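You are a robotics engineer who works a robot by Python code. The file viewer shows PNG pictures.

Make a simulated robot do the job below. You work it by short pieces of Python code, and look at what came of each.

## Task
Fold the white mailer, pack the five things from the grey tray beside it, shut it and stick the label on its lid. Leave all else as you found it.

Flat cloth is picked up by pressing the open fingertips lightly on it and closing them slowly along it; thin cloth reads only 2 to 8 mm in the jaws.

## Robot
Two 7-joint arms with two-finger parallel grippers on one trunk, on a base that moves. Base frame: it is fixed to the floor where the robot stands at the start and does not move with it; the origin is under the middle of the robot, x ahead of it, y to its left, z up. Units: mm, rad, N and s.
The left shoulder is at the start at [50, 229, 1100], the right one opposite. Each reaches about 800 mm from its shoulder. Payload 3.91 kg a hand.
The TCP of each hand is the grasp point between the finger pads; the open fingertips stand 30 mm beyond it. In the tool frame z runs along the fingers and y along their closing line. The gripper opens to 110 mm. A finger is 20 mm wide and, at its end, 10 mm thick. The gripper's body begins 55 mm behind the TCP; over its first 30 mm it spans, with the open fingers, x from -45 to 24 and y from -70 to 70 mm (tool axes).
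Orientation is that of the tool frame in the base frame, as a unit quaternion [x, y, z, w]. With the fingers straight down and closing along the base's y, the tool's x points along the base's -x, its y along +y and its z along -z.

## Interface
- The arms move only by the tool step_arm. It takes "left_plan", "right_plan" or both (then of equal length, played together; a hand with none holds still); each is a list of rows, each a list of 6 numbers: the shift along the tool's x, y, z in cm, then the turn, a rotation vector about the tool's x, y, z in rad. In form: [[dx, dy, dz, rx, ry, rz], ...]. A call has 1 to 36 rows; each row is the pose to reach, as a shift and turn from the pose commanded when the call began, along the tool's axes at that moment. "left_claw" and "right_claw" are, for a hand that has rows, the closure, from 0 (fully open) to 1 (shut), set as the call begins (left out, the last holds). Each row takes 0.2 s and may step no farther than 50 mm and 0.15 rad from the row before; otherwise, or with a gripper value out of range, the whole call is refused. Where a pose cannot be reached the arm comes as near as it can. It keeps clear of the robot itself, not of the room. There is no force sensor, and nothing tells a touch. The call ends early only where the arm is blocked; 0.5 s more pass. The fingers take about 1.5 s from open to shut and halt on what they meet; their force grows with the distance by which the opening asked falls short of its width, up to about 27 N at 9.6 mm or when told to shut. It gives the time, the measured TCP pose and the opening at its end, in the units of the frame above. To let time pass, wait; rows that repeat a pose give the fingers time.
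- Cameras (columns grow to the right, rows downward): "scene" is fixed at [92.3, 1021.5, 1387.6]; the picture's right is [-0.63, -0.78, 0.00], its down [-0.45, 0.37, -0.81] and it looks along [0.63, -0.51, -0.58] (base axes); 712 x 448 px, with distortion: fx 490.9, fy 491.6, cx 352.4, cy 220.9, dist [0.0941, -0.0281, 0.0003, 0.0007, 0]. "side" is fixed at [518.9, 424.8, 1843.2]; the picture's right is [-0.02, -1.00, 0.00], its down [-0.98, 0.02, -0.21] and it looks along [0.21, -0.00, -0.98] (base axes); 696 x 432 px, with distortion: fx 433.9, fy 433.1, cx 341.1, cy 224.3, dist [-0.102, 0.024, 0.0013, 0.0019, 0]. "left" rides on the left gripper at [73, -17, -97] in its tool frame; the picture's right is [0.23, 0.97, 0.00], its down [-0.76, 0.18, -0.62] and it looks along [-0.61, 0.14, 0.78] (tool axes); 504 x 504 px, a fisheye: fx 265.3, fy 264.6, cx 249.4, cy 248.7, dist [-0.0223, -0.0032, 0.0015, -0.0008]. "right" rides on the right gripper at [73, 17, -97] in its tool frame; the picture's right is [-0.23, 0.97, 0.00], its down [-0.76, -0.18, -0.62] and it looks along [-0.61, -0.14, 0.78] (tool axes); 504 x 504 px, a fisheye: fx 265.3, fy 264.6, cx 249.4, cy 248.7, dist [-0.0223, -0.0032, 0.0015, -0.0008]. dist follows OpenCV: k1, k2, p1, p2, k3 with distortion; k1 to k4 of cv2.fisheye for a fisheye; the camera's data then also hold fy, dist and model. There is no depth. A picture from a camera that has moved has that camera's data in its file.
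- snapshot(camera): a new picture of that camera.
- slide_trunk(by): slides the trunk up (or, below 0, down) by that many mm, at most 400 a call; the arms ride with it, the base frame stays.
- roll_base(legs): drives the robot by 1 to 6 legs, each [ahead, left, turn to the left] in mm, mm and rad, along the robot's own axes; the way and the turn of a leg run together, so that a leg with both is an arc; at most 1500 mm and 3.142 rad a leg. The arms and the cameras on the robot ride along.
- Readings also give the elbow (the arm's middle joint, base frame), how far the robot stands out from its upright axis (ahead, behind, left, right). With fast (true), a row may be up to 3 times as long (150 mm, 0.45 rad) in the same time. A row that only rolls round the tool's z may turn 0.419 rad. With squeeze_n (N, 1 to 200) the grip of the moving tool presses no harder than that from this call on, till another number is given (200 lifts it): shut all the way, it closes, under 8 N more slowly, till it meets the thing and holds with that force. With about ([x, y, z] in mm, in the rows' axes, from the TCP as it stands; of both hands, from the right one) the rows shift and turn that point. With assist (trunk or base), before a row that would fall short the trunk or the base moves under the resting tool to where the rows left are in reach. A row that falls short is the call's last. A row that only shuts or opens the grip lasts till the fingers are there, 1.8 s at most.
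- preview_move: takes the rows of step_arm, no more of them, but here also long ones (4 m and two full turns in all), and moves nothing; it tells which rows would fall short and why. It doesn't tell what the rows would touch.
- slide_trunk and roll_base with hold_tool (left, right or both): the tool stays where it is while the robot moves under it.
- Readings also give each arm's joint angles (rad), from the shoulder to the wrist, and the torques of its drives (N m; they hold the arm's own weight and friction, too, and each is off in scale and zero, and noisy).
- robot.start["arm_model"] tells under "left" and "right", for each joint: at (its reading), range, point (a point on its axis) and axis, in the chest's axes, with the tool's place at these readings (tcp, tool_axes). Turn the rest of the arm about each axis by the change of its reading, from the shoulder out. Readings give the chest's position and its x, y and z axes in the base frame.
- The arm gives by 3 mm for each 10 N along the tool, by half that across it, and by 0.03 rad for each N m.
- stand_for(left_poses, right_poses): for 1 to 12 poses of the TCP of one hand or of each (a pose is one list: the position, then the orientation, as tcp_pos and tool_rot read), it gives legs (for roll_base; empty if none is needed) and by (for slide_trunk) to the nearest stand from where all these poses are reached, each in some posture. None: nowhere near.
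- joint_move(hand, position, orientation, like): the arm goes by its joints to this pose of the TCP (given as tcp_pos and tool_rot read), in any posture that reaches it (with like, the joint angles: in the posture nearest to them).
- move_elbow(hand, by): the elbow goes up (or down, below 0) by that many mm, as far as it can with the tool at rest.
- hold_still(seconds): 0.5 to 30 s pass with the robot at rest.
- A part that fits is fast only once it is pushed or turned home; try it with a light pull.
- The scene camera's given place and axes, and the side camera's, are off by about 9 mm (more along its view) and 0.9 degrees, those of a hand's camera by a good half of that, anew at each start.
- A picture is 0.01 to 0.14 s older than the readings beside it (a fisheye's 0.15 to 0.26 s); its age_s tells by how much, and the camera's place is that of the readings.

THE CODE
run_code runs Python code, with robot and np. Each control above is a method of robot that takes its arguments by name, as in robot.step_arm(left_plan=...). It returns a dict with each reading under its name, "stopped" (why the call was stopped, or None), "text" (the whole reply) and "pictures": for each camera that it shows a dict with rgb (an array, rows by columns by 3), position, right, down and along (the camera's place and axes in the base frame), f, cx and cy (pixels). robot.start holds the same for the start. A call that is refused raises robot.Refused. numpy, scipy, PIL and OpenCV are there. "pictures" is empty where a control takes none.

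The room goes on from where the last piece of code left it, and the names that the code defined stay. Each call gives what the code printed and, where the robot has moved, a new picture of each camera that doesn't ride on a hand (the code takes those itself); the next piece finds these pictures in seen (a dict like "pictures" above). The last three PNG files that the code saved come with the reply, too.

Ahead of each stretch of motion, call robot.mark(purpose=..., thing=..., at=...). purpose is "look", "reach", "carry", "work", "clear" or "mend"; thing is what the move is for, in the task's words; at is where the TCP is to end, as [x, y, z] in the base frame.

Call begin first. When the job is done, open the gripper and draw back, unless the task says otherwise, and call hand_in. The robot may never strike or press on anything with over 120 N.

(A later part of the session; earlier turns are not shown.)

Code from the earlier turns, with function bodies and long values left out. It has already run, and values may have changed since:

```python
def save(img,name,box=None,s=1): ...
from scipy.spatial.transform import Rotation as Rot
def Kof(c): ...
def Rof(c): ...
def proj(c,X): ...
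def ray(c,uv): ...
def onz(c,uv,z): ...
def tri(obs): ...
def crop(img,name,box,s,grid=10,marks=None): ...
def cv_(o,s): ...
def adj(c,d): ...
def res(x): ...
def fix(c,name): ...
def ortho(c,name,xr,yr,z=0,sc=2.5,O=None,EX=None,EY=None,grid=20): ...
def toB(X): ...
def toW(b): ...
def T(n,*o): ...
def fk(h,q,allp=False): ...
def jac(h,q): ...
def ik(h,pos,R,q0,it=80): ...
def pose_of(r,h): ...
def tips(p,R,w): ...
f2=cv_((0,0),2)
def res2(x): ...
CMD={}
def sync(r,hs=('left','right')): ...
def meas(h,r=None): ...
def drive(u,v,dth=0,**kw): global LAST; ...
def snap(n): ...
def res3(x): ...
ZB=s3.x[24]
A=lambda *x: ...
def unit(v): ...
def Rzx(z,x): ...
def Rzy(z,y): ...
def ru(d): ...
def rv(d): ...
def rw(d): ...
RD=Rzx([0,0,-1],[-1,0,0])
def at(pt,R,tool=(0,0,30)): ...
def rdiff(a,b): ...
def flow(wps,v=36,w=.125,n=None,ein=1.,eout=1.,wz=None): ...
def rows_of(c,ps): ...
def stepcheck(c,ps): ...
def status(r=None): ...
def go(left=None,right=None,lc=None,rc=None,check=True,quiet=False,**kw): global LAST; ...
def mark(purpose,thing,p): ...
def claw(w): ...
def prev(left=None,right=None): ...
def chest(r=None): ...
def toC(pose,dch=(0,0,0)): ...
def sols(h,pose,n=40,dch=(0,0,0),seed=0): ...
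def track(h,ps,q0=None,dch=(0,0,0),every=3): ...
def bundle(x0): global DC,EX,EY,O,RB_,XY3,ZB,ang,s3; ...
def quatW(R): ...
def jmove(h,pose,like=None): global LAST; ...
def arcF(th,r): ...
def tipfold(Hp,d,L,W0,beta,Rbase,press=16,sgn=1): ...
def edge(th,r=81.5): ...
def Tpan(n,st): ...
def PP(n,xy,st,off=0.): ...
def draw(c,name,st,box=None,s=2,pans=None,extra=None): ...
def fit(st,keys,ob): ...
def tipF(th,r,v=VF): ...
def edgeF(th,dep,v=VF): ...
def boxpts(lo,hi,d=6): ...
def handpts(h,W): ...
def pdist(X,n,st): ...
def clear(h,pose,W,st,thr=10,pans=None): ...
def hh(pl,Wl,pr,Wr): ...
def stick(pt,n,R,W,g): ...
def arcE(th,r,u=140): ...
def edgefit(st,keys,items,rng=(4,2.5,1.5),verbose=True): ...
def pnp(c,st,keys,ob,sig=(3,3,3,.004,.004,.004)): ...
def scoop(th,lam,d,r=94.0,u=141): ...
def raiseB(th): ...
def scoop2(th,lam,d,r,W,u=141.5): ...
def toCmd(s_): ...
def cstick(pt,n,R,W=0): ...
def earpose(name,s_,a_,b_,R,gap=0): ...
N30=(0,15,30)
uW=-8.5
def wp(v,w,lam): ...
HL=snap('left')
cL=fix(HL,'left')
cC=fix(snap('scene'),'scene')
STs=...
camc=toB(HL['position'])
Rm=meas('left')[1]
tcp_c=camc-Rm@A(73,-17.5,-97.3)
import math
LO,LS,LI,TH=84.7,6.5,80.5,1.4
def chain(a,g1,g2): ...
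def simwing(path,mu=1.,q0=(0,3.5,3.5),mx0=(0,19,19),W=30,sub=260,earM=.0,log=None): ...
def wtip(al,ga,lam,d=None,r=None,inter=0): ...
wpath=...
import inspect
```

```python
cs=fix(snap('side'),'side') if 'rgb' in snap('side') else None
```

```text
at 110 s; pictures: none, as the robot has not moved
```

```python
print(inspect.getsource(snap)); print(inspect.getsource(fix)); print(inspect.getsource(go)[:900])
cs=snap('side');cc=snap('scene');cl=snap('left');cr=snap('right')
print(cs.keys())
save(cs['rgb'],'a.png',(150,40,560,400),2.5)
save(cc['rgb'],'b.png',None,1.6)
save(np.hstack([cl['rgb'],cr['rgb']]),'c.png',None,1.4)
```

```text
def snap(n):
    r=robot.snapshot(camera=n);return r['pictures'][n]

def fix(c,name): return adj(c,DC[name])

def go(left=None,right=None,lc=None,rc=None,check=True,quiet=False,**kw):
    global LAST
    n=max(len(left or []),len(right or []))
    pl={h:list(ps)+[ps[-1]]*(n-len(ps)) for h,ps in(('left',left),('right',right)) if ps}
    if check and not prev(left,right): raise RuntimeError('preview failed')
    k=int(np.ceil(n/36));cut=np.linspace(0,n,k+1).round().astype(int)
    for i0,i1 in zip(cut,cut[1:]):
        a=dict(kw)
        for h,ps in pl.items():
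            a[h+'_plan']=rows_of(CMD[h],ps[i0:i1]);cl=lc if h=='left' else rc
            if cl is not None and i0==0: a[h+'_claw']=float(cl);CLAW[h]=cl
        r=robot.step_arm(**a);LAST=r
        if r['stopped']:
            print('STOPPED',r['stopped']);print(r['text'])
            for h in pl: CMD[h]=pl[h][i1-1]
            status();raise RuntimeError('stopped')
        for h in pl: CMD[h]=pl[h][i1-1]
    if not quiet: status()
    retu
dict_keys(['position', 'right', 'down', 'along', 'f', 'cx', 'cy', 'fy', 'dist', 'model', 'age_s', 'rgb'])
at 110 s; pictures: a.png, b.png, c.png
```

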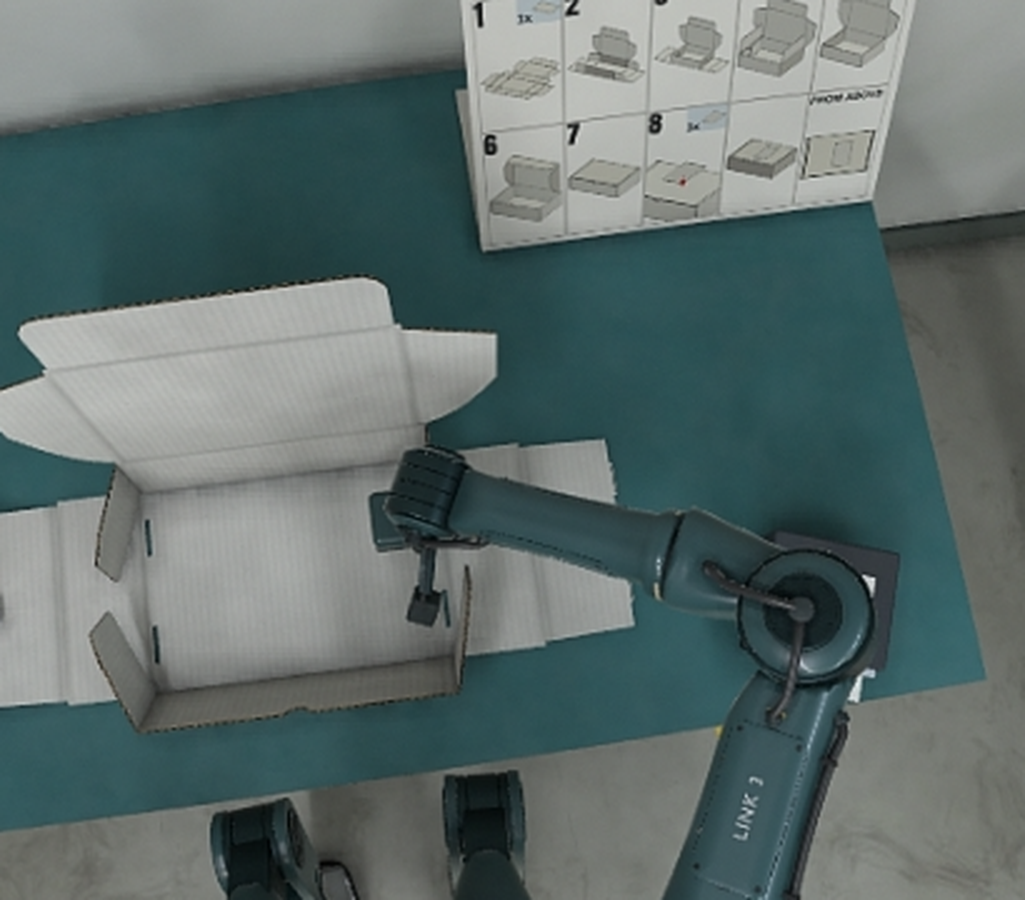

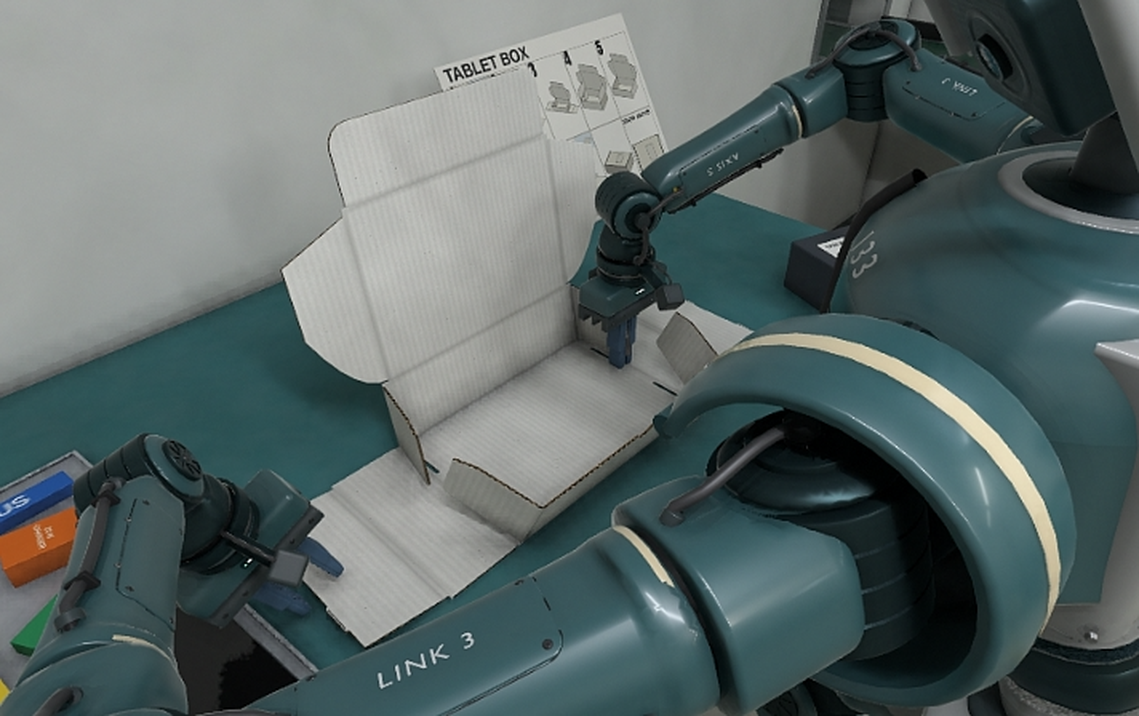

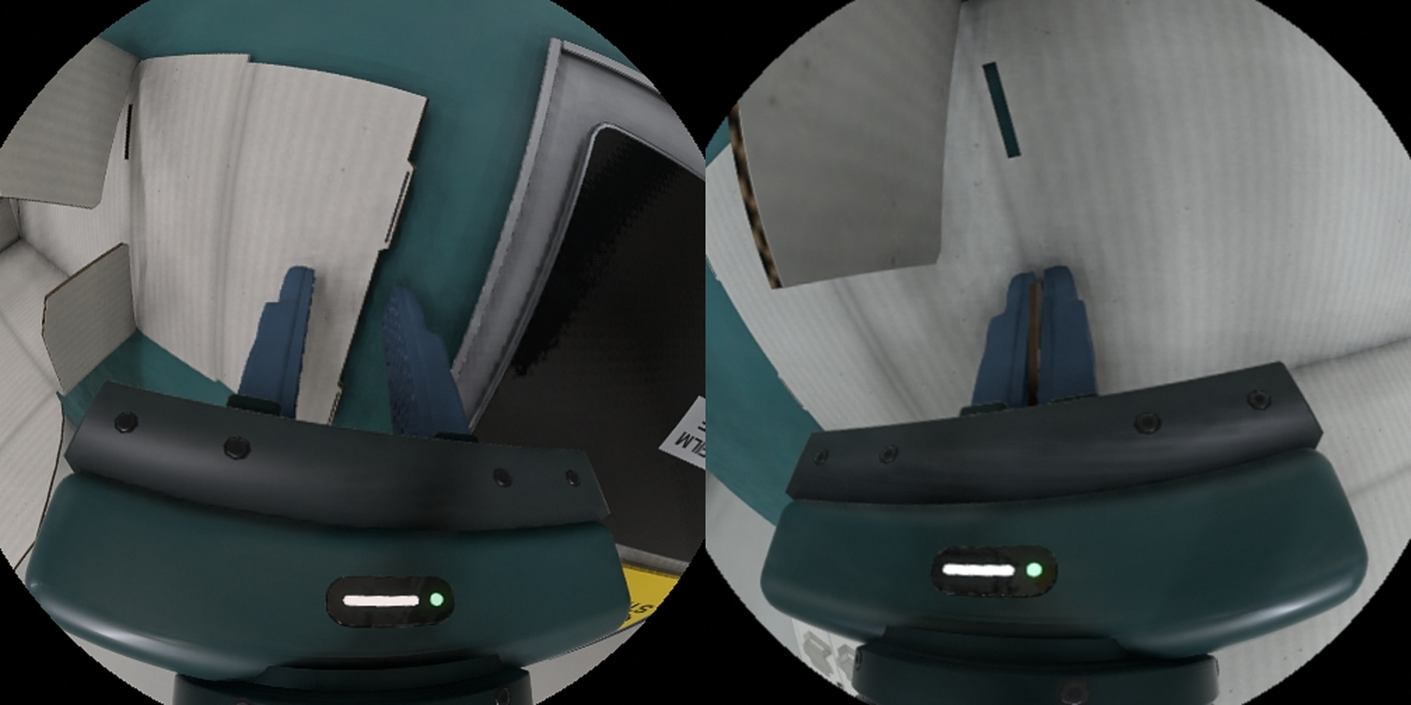

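```python
print(wpath)
for mu in (1.,.6):
    print(mu,simwing(wpath[:12],mu,earM=60,sub=120))
# rail edge in the hand cameras
for nm,c,h in(('left',cl,'left'),('right',cr,'right')):
    c=fix(c,nm);p,R=meas(h)
    X=np.array([p+R@A(24,y,-55) for y in range(-60,61,10)]+[p+R@A(10,y,30) for y in (-25,-15,0,15,25)])
    crop(c['rgb'],nm+'.png',(0,150,504,400),2.4,grid=0,marks=proj(c,toW(X)))
crop(cc['rgb'],'b.png',(330,120,470,260),7)
```

```text
[(176, 3.2, 20), (np.float64(168.5), np.float64(3.8), 19), (np.float64(167.0), np.float64(11.9), 21), (np.float64(161.6), np.float64(30.9), 25), (np.float64(146.9), np.float64(53.4), 27), (np.float64(120.4), np.float64(76.4), 25), (np.float64(93.9), np.float64(92.7), 19), (np.float64(64.8), np.float64(110.4), 12), (np.float64(31.3), np.float64(122.7), 6), (np.float64(-1.6), np.float64(125.3), 2), (np.float64(-32.1), np.float64(118.6), 0), (np.float64(-52.6), np.float64(102.2), 0), (np.float64(-69.4), np.float64(80.7), 0), (np.float64(-65.6), np.float64(58.3), 0), (np.float64(-54.6), np.float64(38.1), 0), (np.float64(-41.7), np.float64(20.5), 0)]
1.0 [(np.float64(-0.0), np.float64(7.0), [('tip', 5)], np.float64(8.3)), (np.float64(-0.0), np.float64(13.0), [('tip', 5)], np.float64(8.9)), (np.float64(-0.0), np.float64(26.0), [('tip', 5)], np.float64(3.8)), (np.float64(1.0), np.float64(43.0), [('tip', 6)], np.float64(1.8)), (np.float64(6.0), np.float64(59.0), [('tip', 10), (0, 70)], np.float64(1.3)), (np.float64(12.0), np.float64(73.0), [(0, 70)], np.float64(1.3)), (np.float64(25.0), np.float64(78.0), [(0, 70)], np.float64(1.2)), (np.float64(40.0), np.float64(80.0), [(0, 70)], np.float64(1.1)), (np.float64(55.0), np.float64(81.0), [(0, 70)], np.float64(1.1)), (np.float64(68.0), np.float64(84.0), [(0, 70)], np.float64(1.3)), (np.float64(76.0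), np.float64(93.0), [(0, 70)], np.float64(1.6))]
0.6 [(np.float64(-0.0), np.float64(7.0), [('tip', 5)], np.float64(8.3)), (np.float64(-0.0), np.float64(13.0), [('tip', 5)], np.float64(8.6)), (np.float64(2.0), np.float64(23.0), [('tip', 7)], np.float64(1.2)), (np.float64(8.0), np.float64(31.0), [('tip', 13)], np.float64(1.1)), (np.float64(16.0), np.float64(43.0), [('tip', 21)], np.float64(1.0)), (np.float64(26.0), np.float64(50.0), [(0, 52)], np.float64(1.4)), (np.float64(39.0), np.float64(56.0), [(0, 51)], np.float64(1.4)), (np.float64(54.0), np.float64(58.0), [(0, 51)], np.float64(1.3)), (np.float64(68.0), np.float64(61.0), [(0, 51)], np.float64(1.3)), (np.float64(78.0), np.float64(71.0), [(0, 56)], np.float64(1.4)), (np.float64(76.0), np.float64(93.0), [(0, 71)], np.float64(1.3))]
at 110 s; pictures: left.png, right.png, b.png
```

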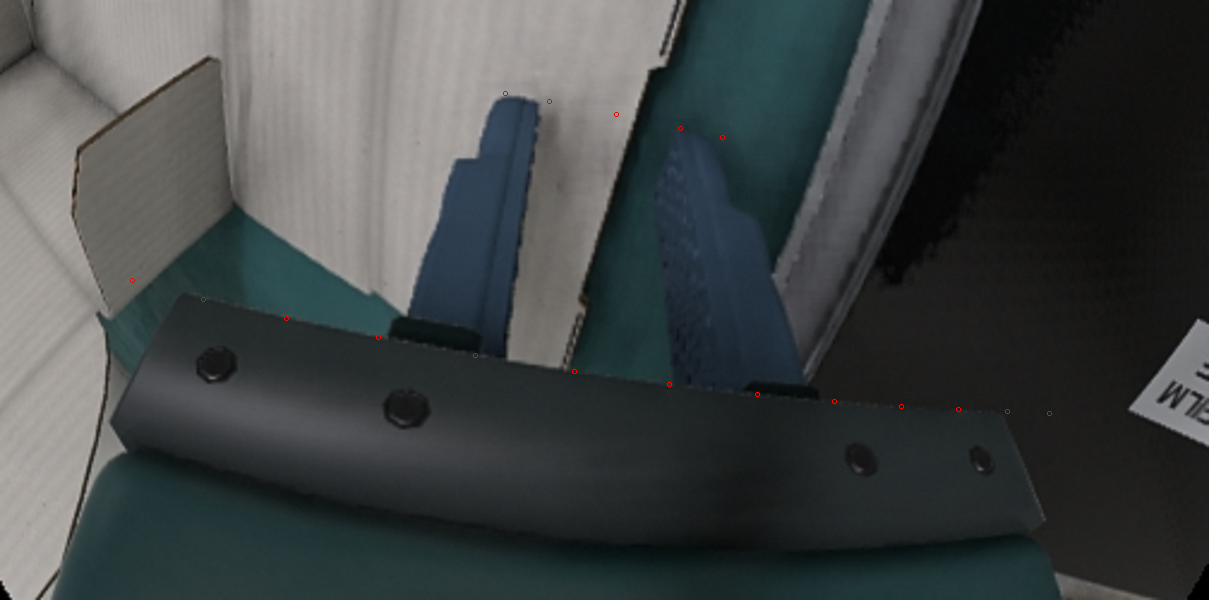

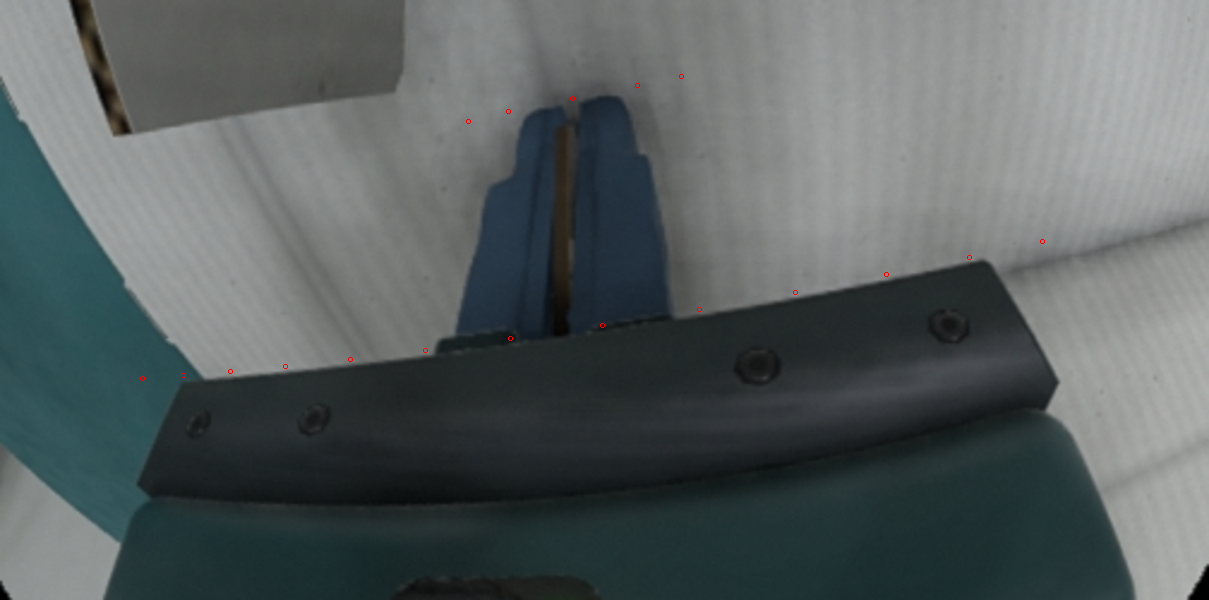

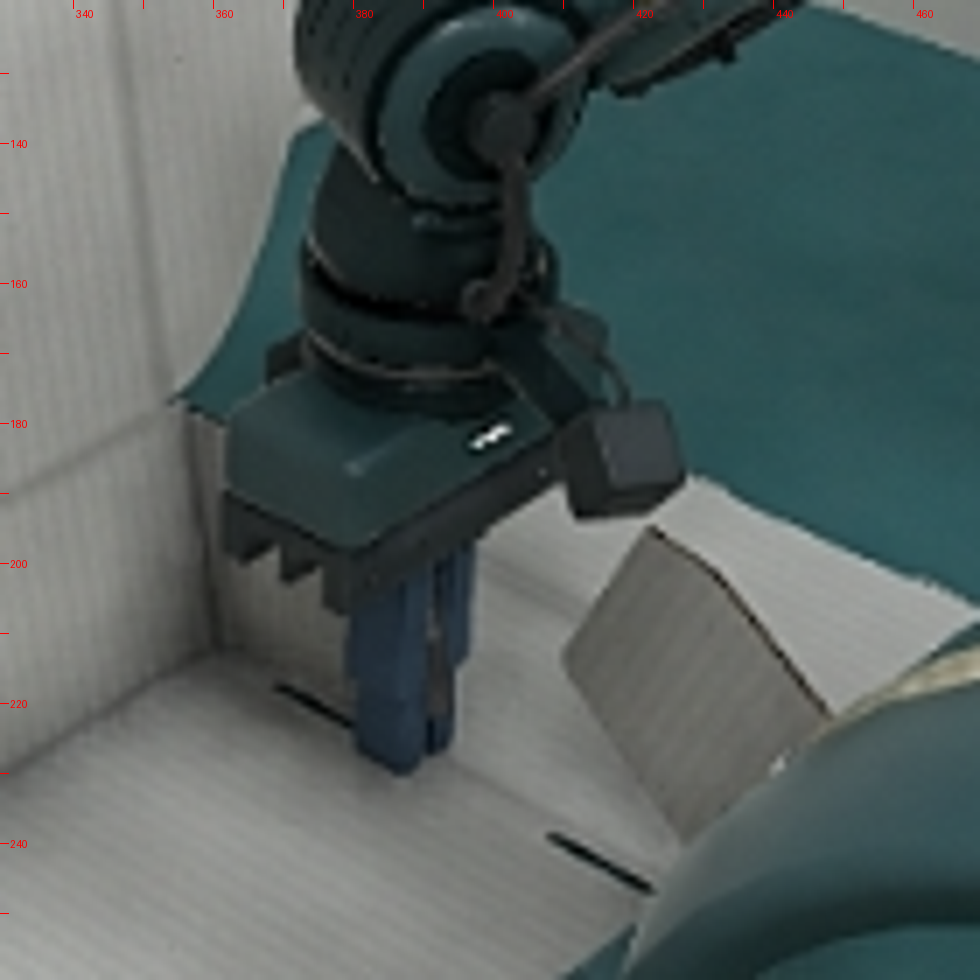

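```python
p1=[(176,3.2,20),(168.5,3.8,19),(166.8,12,21),(161.5,32,25),(148,57,27),(124,84,25),(92,106,20),(55,123,13),(15,133,6),(-20,133,2),(-42,128,0)]
def ps_(o): print([(int(a),int(g),c_,float(f)) for a,g,c_,f in o])
for mu in (1.3,1.,.6):
    ps_(simwing(p1,mu,earM=60,sub=120))
ST=toCmd(STs)
c=fix(cl,'left');st=dict(ST,sL=3.5,iL=3.5)
draw(c,'a.png',st,(140,40,380,330),3.6,pans=['iL','oL'])
print(CMD['left'][0],CMD['right'][0],Rot.from_matrix(CMD['right'][1]@RD.T).as_rotvec(degrees=True))
```

```text
[(0, 7, [('tip', 5)], 8.3), (0, 13, [('tip', 5)], 9.9), (0, 27, [('tip', 5)], 2.3), (3, 40, [('tip', 5)], 1.7), (9, 55, [('tip', 4), (0, 76)], 1.3), (17, 68, [(0, 76)], 1.1), (31, 75, [(0, 76)], 1.1), (48, 76, [(0, 76)], 1.0), (63, 76, [(0, 76)], 1.1), (73, 75, [(0, 76)], 1.3)]
[(0, 7, [('tip', 5)], 8.3), (0, 13, [('tip', 5)], 9.9), (0, 27, [('tip', 5)], 2.3), (3, 40, [('tip', 5)], 1.7), (10, 53, [('tip', 6)], 1.2), (18, 67, [(0, 75)], 1.1), (32, 74, [(0, 75)], 1.1), (49, 75, [(0, 75)], 1.0), (64, 74, [(0, 75)], 1.1), (74, 74, [(0, 75)], 1.3)]
[(0, 7, [('tip', 5)], 8.3), (0, 13, [('tip', 5)], 9.1), (3, 22, [('tip', 7)], 1.1), (9, 30, [('tip', 10)], 1.0), (19, 38, [('tip', 15)], 0.9), (31, 46, [(0, 60)], 1.2), (43, 56, [(0, 59)], 1.2), (60, 58, [(0, 59)], 1.1), (72, 62, [(0, 63)], 1.2), (72, 77, [(0, 78)], 1.1)]
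[ -8.507 325.169  40.539] [  15.  -143.6   27. ] [0. 0. 0.]
at 110 s; pictures: a.png
```

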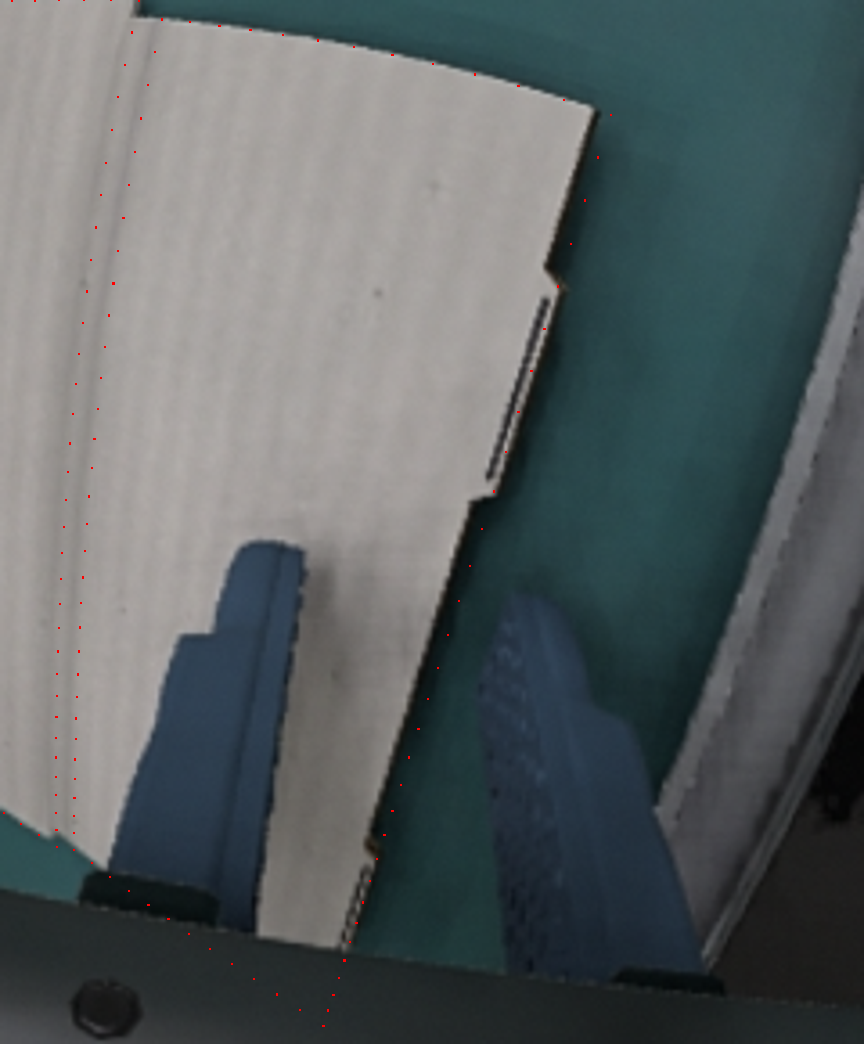

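```python
c=fix(cl,'left');cvx=cv_((140,40),3.6)
pm,Rm=meas('left');print(pm,toB(c['position']),pm+Rm@A(73,-17,-97))
pe=pm+Rm@A(0,15,30);print('pad edge measured',pe)
for wz in (9,11,13,15):
    print(wz,[toB(onz(c,cvx(*q),toW([0,0,wz])[2])).round(1) for q in[(594,108),(547,262),(468,505),(414,690),(372,838)]])
csf=fix(cs,'side');ccf=fix(cc,'scene')
draw(ccf,'a.png',dict(STs,sL=3.5,iL=3.5),(170,300,290,420),8,pans=['iL','oL'])
draw(csf,'b.png',dict(STs,sL=3.5,iL=3.5),(100,220,230,350),7,pans=['iL','oL'])
X=[pm+Rm@A(x,y,30) for x in(-10,10) for y in (15,25,-15,-25)]
draw(c,'c.png',st,(230,170,330,270),9,pans=['iL'],extra=X)
```

```text
[ -9.289 327.143  41.418] [-81.798 352.874 135.738] [-81.797 355.309 136.161]
pad edge measured [ -9.291 327.581   7.88 ]
9 [array([-90.6, 319.1,   9. ]), array([-67.7, 318.6,   9. ]), array([-29.5, 317.1,   9. ]), array([  4.7, 316.7,   9. ]), array([ 39.1, 316.6,   9. ])]
11 [array([-90.5, 319.6,  11. ]), array([-68. , 319.1,  11. ]), array([-30.4, 317.7,  11. ]), array([  3.3, 317.3,  11. ]), array([ 37.2, 317.1,  11. ])]
13 [array([-90.4, 320.1,  13. ]), array([-68.2, 319.7,  13. ]), array([-31.2, 318.2,  13. ]), array([  1.9, 317.9,  13. ]), array([ 35.3, 317.7,  13. ])]
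15 [array([-90.2, 320.7,  15. ]), array([-68.4, 320.2,  15. ]), array([-32. , 318.8,  15. ]), array([  0.6, 318.4,  15. ]), array([ 33.4, 318.3,  15. ])]
at 110 s; pictures: a.png, b.png, c.png
```

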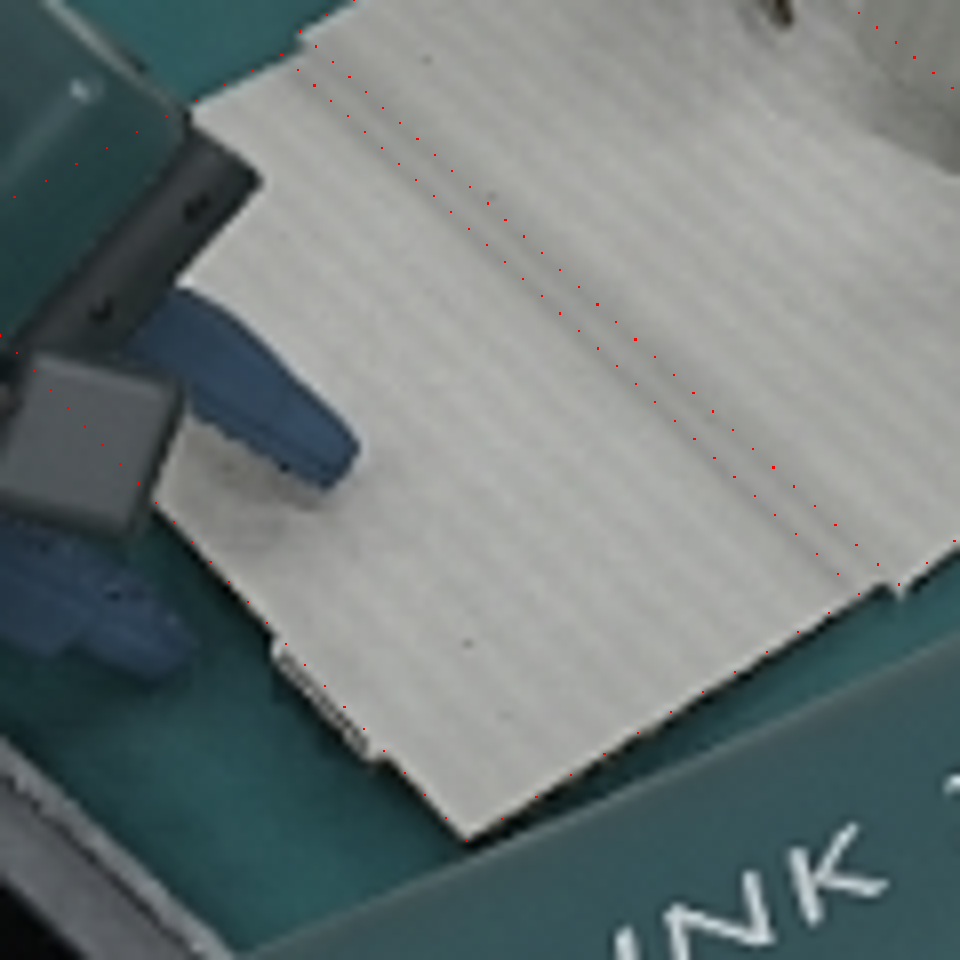

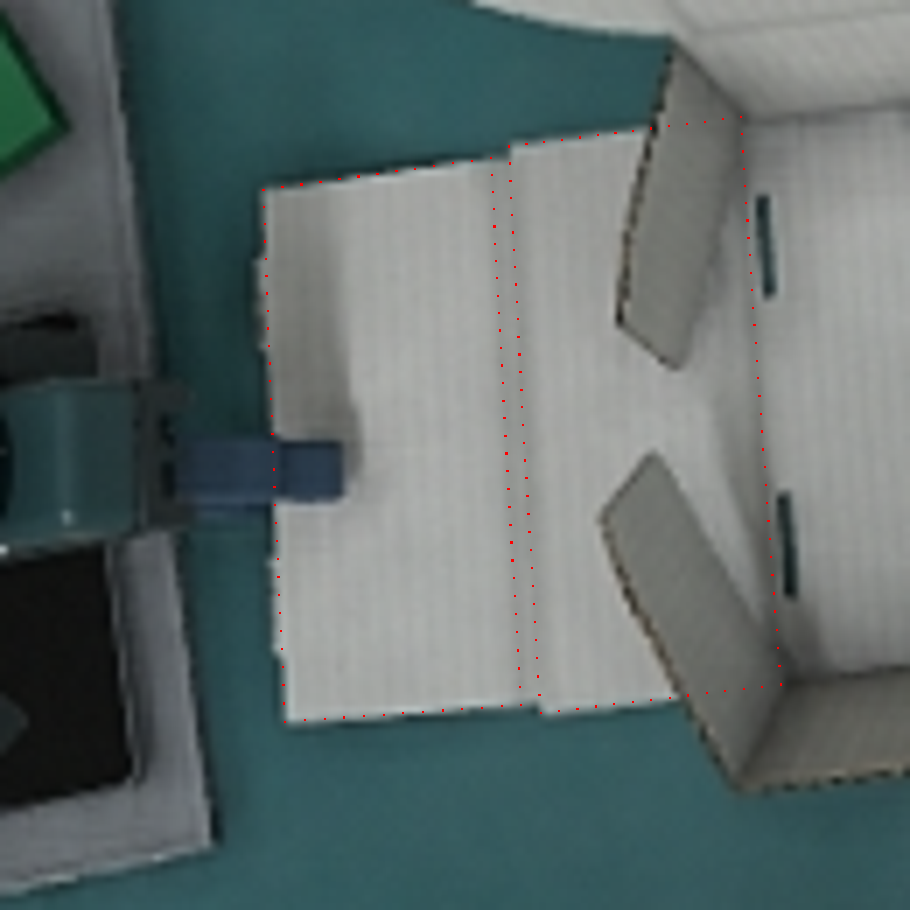

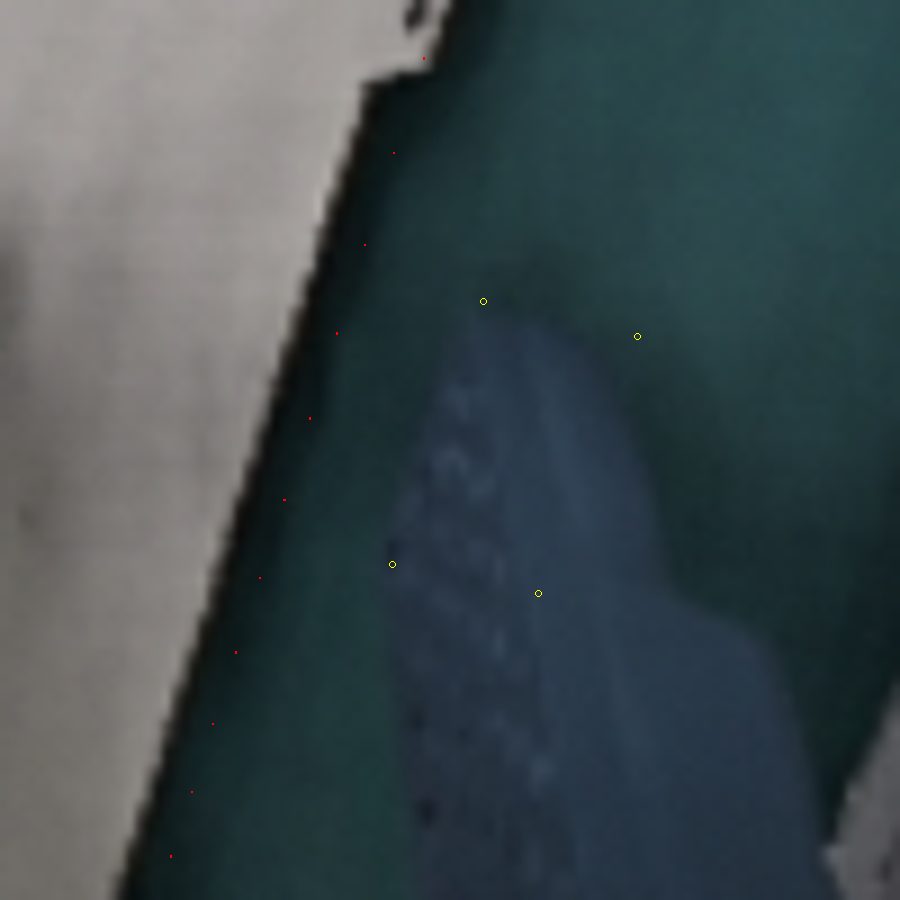

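```python
p1=[(176,3.2,20),(168.2,3.8,19),(166.6,12,21),(160,30,24),(142,42,25),(118,48,25),(98,68,24),(72,92,20),(40,111,13),(5,121,6),(-22,121,2),(-38,117,0)]
for mu in (1.5,1.,.6):
    ps_(simwing(p1,mu,earM=60,sub=120))
```

```text
[(0, 7, [('tip', 5)], 10.1), (-1, 13, [('tip', 5)], 11.0), (-1, 28, [('tip', 6)], 11.5), (0, 45, [('tip', 16)], 3.5), (0, 62, [('tip', 28)], 1.8), (8, 73, [(0, 53)], 1.8), (24, 77, [(0, 53)], 1.5), (43, 75, [(0, 53)], 1.4), (62, 70, [(0, 53)], 1.2), (75, 68, [(0, 53)], 1.4), (83, 68, [(0, 53)], 1.7)]
[(0, 7, [('tip', 5)], 10.1), (-1, 13, [('tip', 5)], 11.0), (-1, 28, [('tip', 6)], 8.3), (0, 44, [('tip', 17)], 2.1), (0, 61, [('tip', 28)], 1.4), (10, 70, [(0, 50)], 1.8), (26, 74, [(0, 50)], 1.6), (45, 72, [(0, 50)], 1.4), (64, 67, [(0, 50)], 1.2), (77, 65, [(0, 51)], 1.4), (82, 69, [(0, 55)], 1.6)]
[(0, 7, [('tip', 5)], 10.1), (0, 14, [('tip', 6)], 9.6), (1, 25, [('tip', 9)], 1.5), (3, 39, [('tip', 21)], 1.5), (7, 50, [('tip', 37)], 1.1), (22, 45, [(0, 35)], 1.8), (43, 36, [(0, 29)], 1.3), (61, 34, [(0, 30)], 1.1), (75, 44, [(0, 37)], 1.4), (81, 56, [(0, 45)], 1.5), (79, 74, [(0, 59)], 1.4)]
at 110 s; pictures: none, as the robot has not moved
```

```python
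VC=149.2
def wq(s,w,lam,u=None): 
    return at([uW if u is None else u,VC+s,w+2.8],rw(ST['psi'])@ru(-lam)@RD,N30)
rows=[wq(172,3.6,22),wq(167,3.8,19),wq(166.4,4.5,19),wq(165.6,10,20.5),wq(163.5,20,22.5)]
rest=[wq(*x) for x in[(163.5,20,22.5),(158,32,24),(142,42,25),(118,48,25),(98,68,24),(72,92,20),(40,112,13),(5,123,6),(-22,124,2),(-39,121,0)]]
rows+=flow(rest,v=26,ein=.7)
print(len(rows))
for p_ in rows[-8::2]: print(clear('left',p_,30,ST,15,pans=['eFL','eBL','F','B','lid','dL']),round(hh(p_,30,CMD['right'],3)))
mark('work','white mailer: left side wall',rows[-1][0])
r=go(left=rows)
cl=snap('left');save(cl['rgb'],'c.png',None,1.6)
```

```text
16
 279
 240
 189
 132
left 16 rows; step [24.986  0.079] | every row is in reach
left tcp [ -9.4  94.1 153.8] err [-0.6 -1.1  0. ] rot err [0.004 0.002 0.006] w 30.7 q [ 1.64  0.55 -1.61  1.78  1.63 -1.56  1.22] elb [-125.  369.  343.]
right tcp [  14.8 -143.4   34.7] err [-0.2  0.2  7.7] rot err [ 0.001 -0.008 -0.014] w 2.4 q [ 1.66  0.56 -2.01  1.68 -1.54  1.16 -2.03] elb [-129. -383.  342.]
t 113.5 stopped None chest [-453.   -2.  327.]
at 114 s; pictures: scene, side, c.png
```

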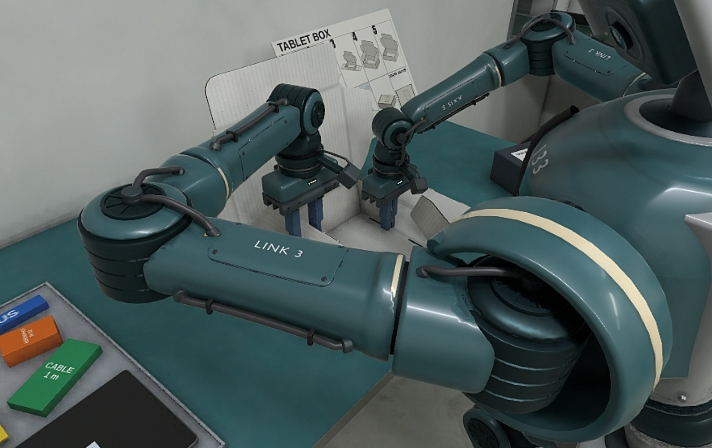

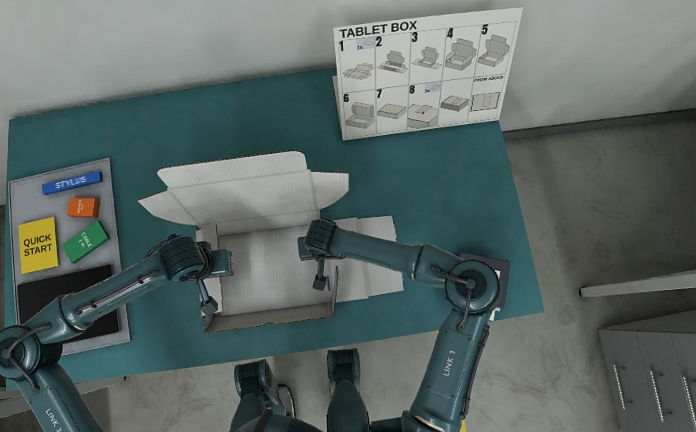

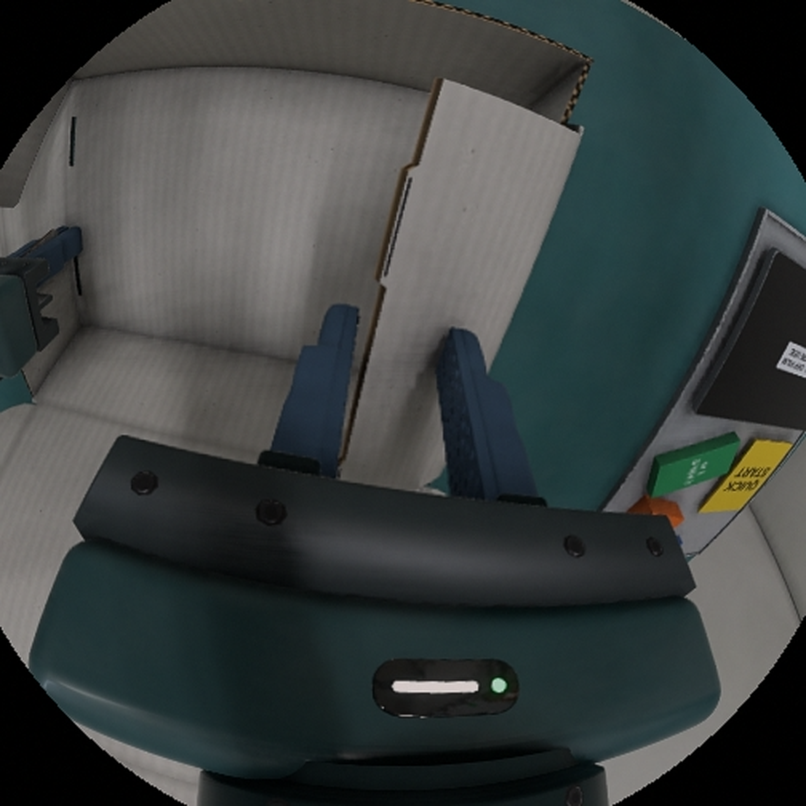

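```python
c=fix(cl,'left');cs=fix(snap('side'),'side')
ob=[(c,'iL',(-93.3,320),A(441,79)/1.6),(c,'oL',(-100,233),A(582,128)/1.6),(c,'F',(-181.5,146),A(592,60)/1.6)]
s_=dict(ST,oL=85,sL=30,iL=30)
s_=fit(s_,['oL','iL','F'],ob)
draw(c,'a.png',s_,(200,0,420,330),3.2,pans=['iL','oL','F','eFL'])
draw(cs,'b.png',dict(s_,v=s_['v']-2.3),(170,190,360,350),5.5)
```

```text
{'oL': 91.4, 'iL': 15.9, 'F': 65.3} res 1.2
at 114 s; pictures: a.png, b.png
```

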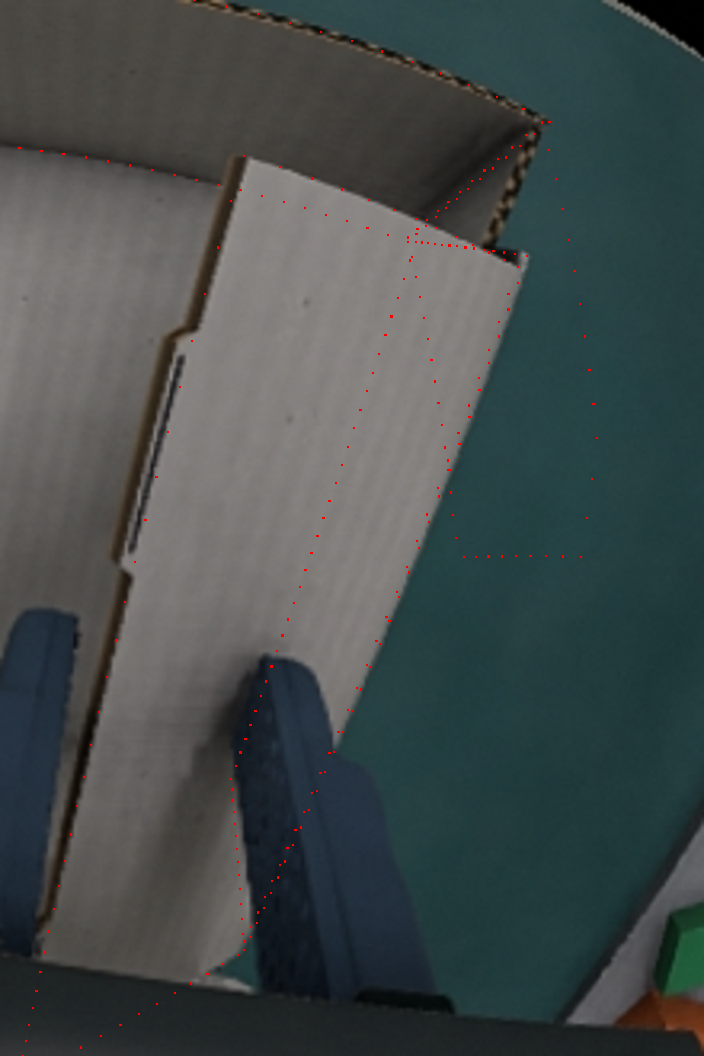

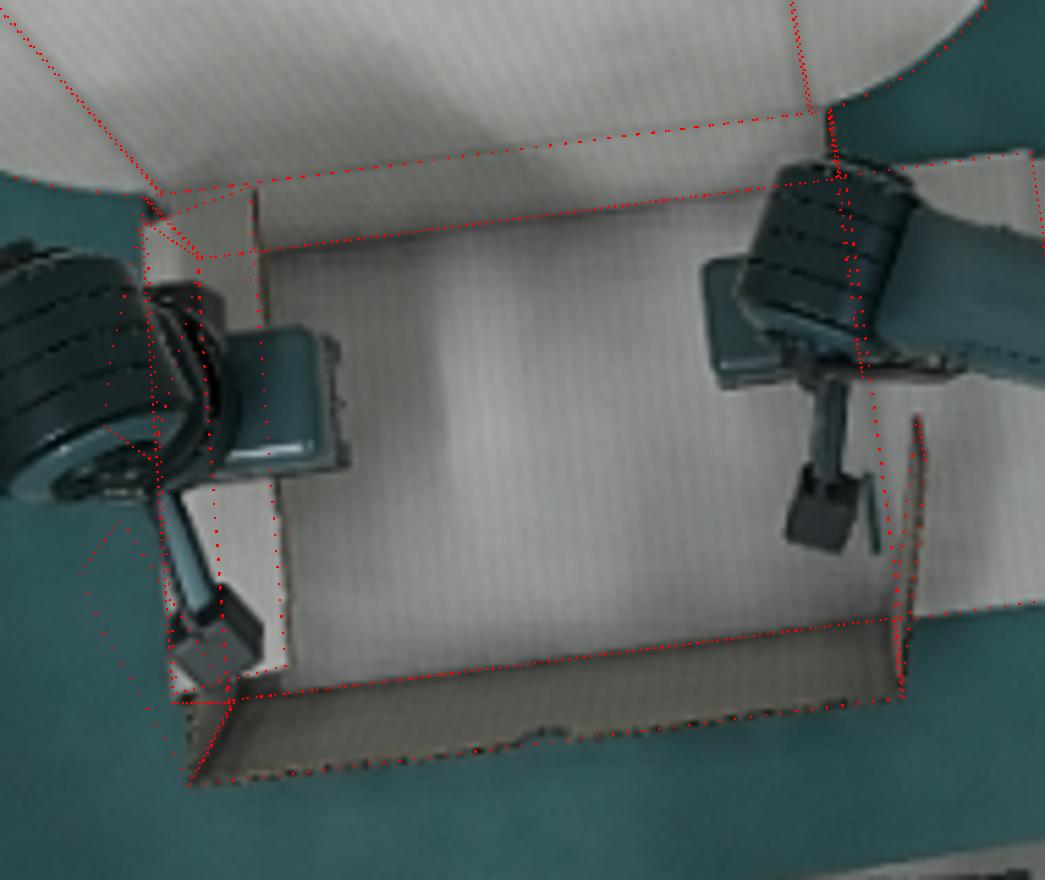

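```python
wps=[CMD['left'],wq(-12,125,0,-58),wq(12,122,0,-112),wq(12,100,0,-149),wq(12,66,0,-155),wq(12,54,0,-146),wq(12,58,0,-130),wq(12,60,0,-113.5)]
rows=flow(wps,v=32,eout=1.5)
sA=dict(ST,oL=45,sL=12,iL=12)
for p_ in rows[3:]: print(p_[0].round(),clear('left',p_,30,sA,10,pans=['eFL','F','oL','iL']))
ok=prev(rows,[CMD['right']])
if ok:
    mark('work','white mailer: front wall',rows[-1][0])
    r=go(left=rows,right=[CMD['right']],squeeze_n=8,check=False)
    cl=snap('left');cr=snap('right');save(np.hstack([cl['rgb'],cr['rgb']]),'c.png',None,1.4)
```

```text
[-96. 142. 156.] 
[-124.  146.  152.] 
[-148.  146.  136.] 
[-155.  146.  108.] f-:F 9
[-143.  146.   87.] f+:eFL 10, f-:F -1
[-122.  146.   92.] f+:eFL 3, f-:F -0
[-114.  146.   93.] f+:eFL 0, f-:F 2
left 10 rows; step [28.908  0.   ] | right 10 rows; step [0. 0.] | every row is in reach
left tcp [-114.5  147.4   92.1] err [-0.7  1.2 -0.7] rot err [-0.002  0.004  0.002] w 30.1 q [ 1.55  0.82 -1.71  2.24  1.46 -1.46  1.41] elb [-172.  439.  317.]
right tcp [  15.  -143.1   34.7] err [-0.   0.5  7.7] rot err [ 0.002 -0.006 -0.006] w 2.9 q [ 1.66  0.56 -2.01  1.68 -1.54  1.17 -2.04] elb [-130. -382.  340.]
t 115.9 stopped None chest [-452.   -0.  326.]
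at 116 s; pictures: scene, side, c.png
```

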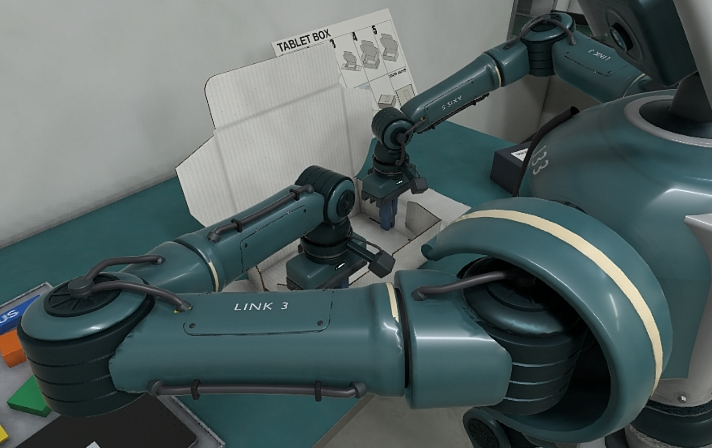

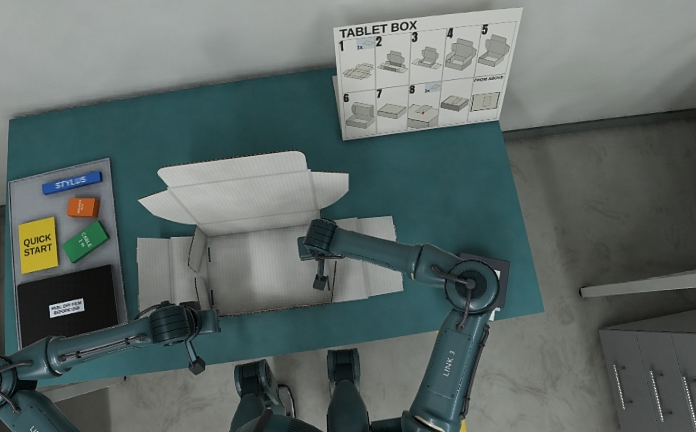

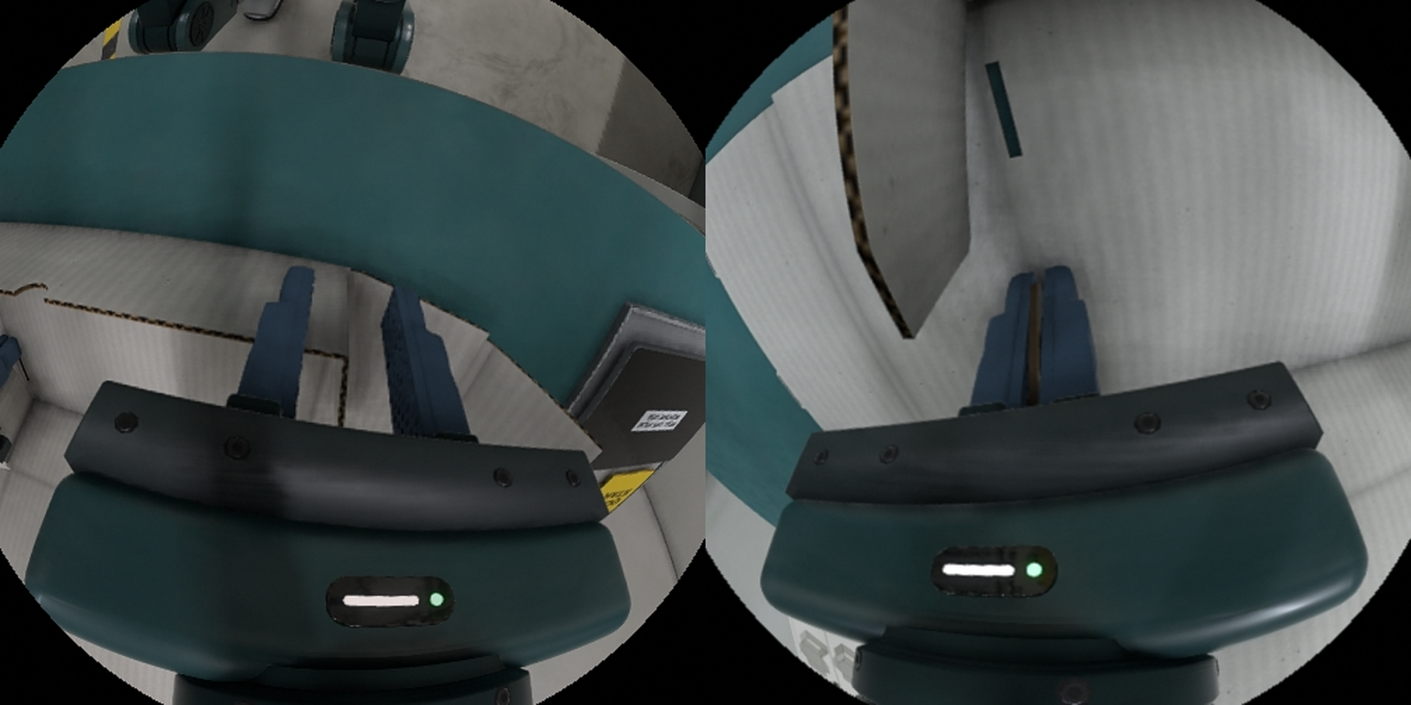

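```python
cs=fix(snap('side'),'side');cL=fix(cl,'left');cR=fix(cr,'right')
crop(cs['rgb'],'a.png',(125,200,245,330),8)
crop(cs['rgb'],'b.png',(280,190,420,320),7)
crop(cL['rgb'],'c.png',(200,170,460,350),4)
```

```text
at 116 s; pictures: a.png, b.png, c.png
```

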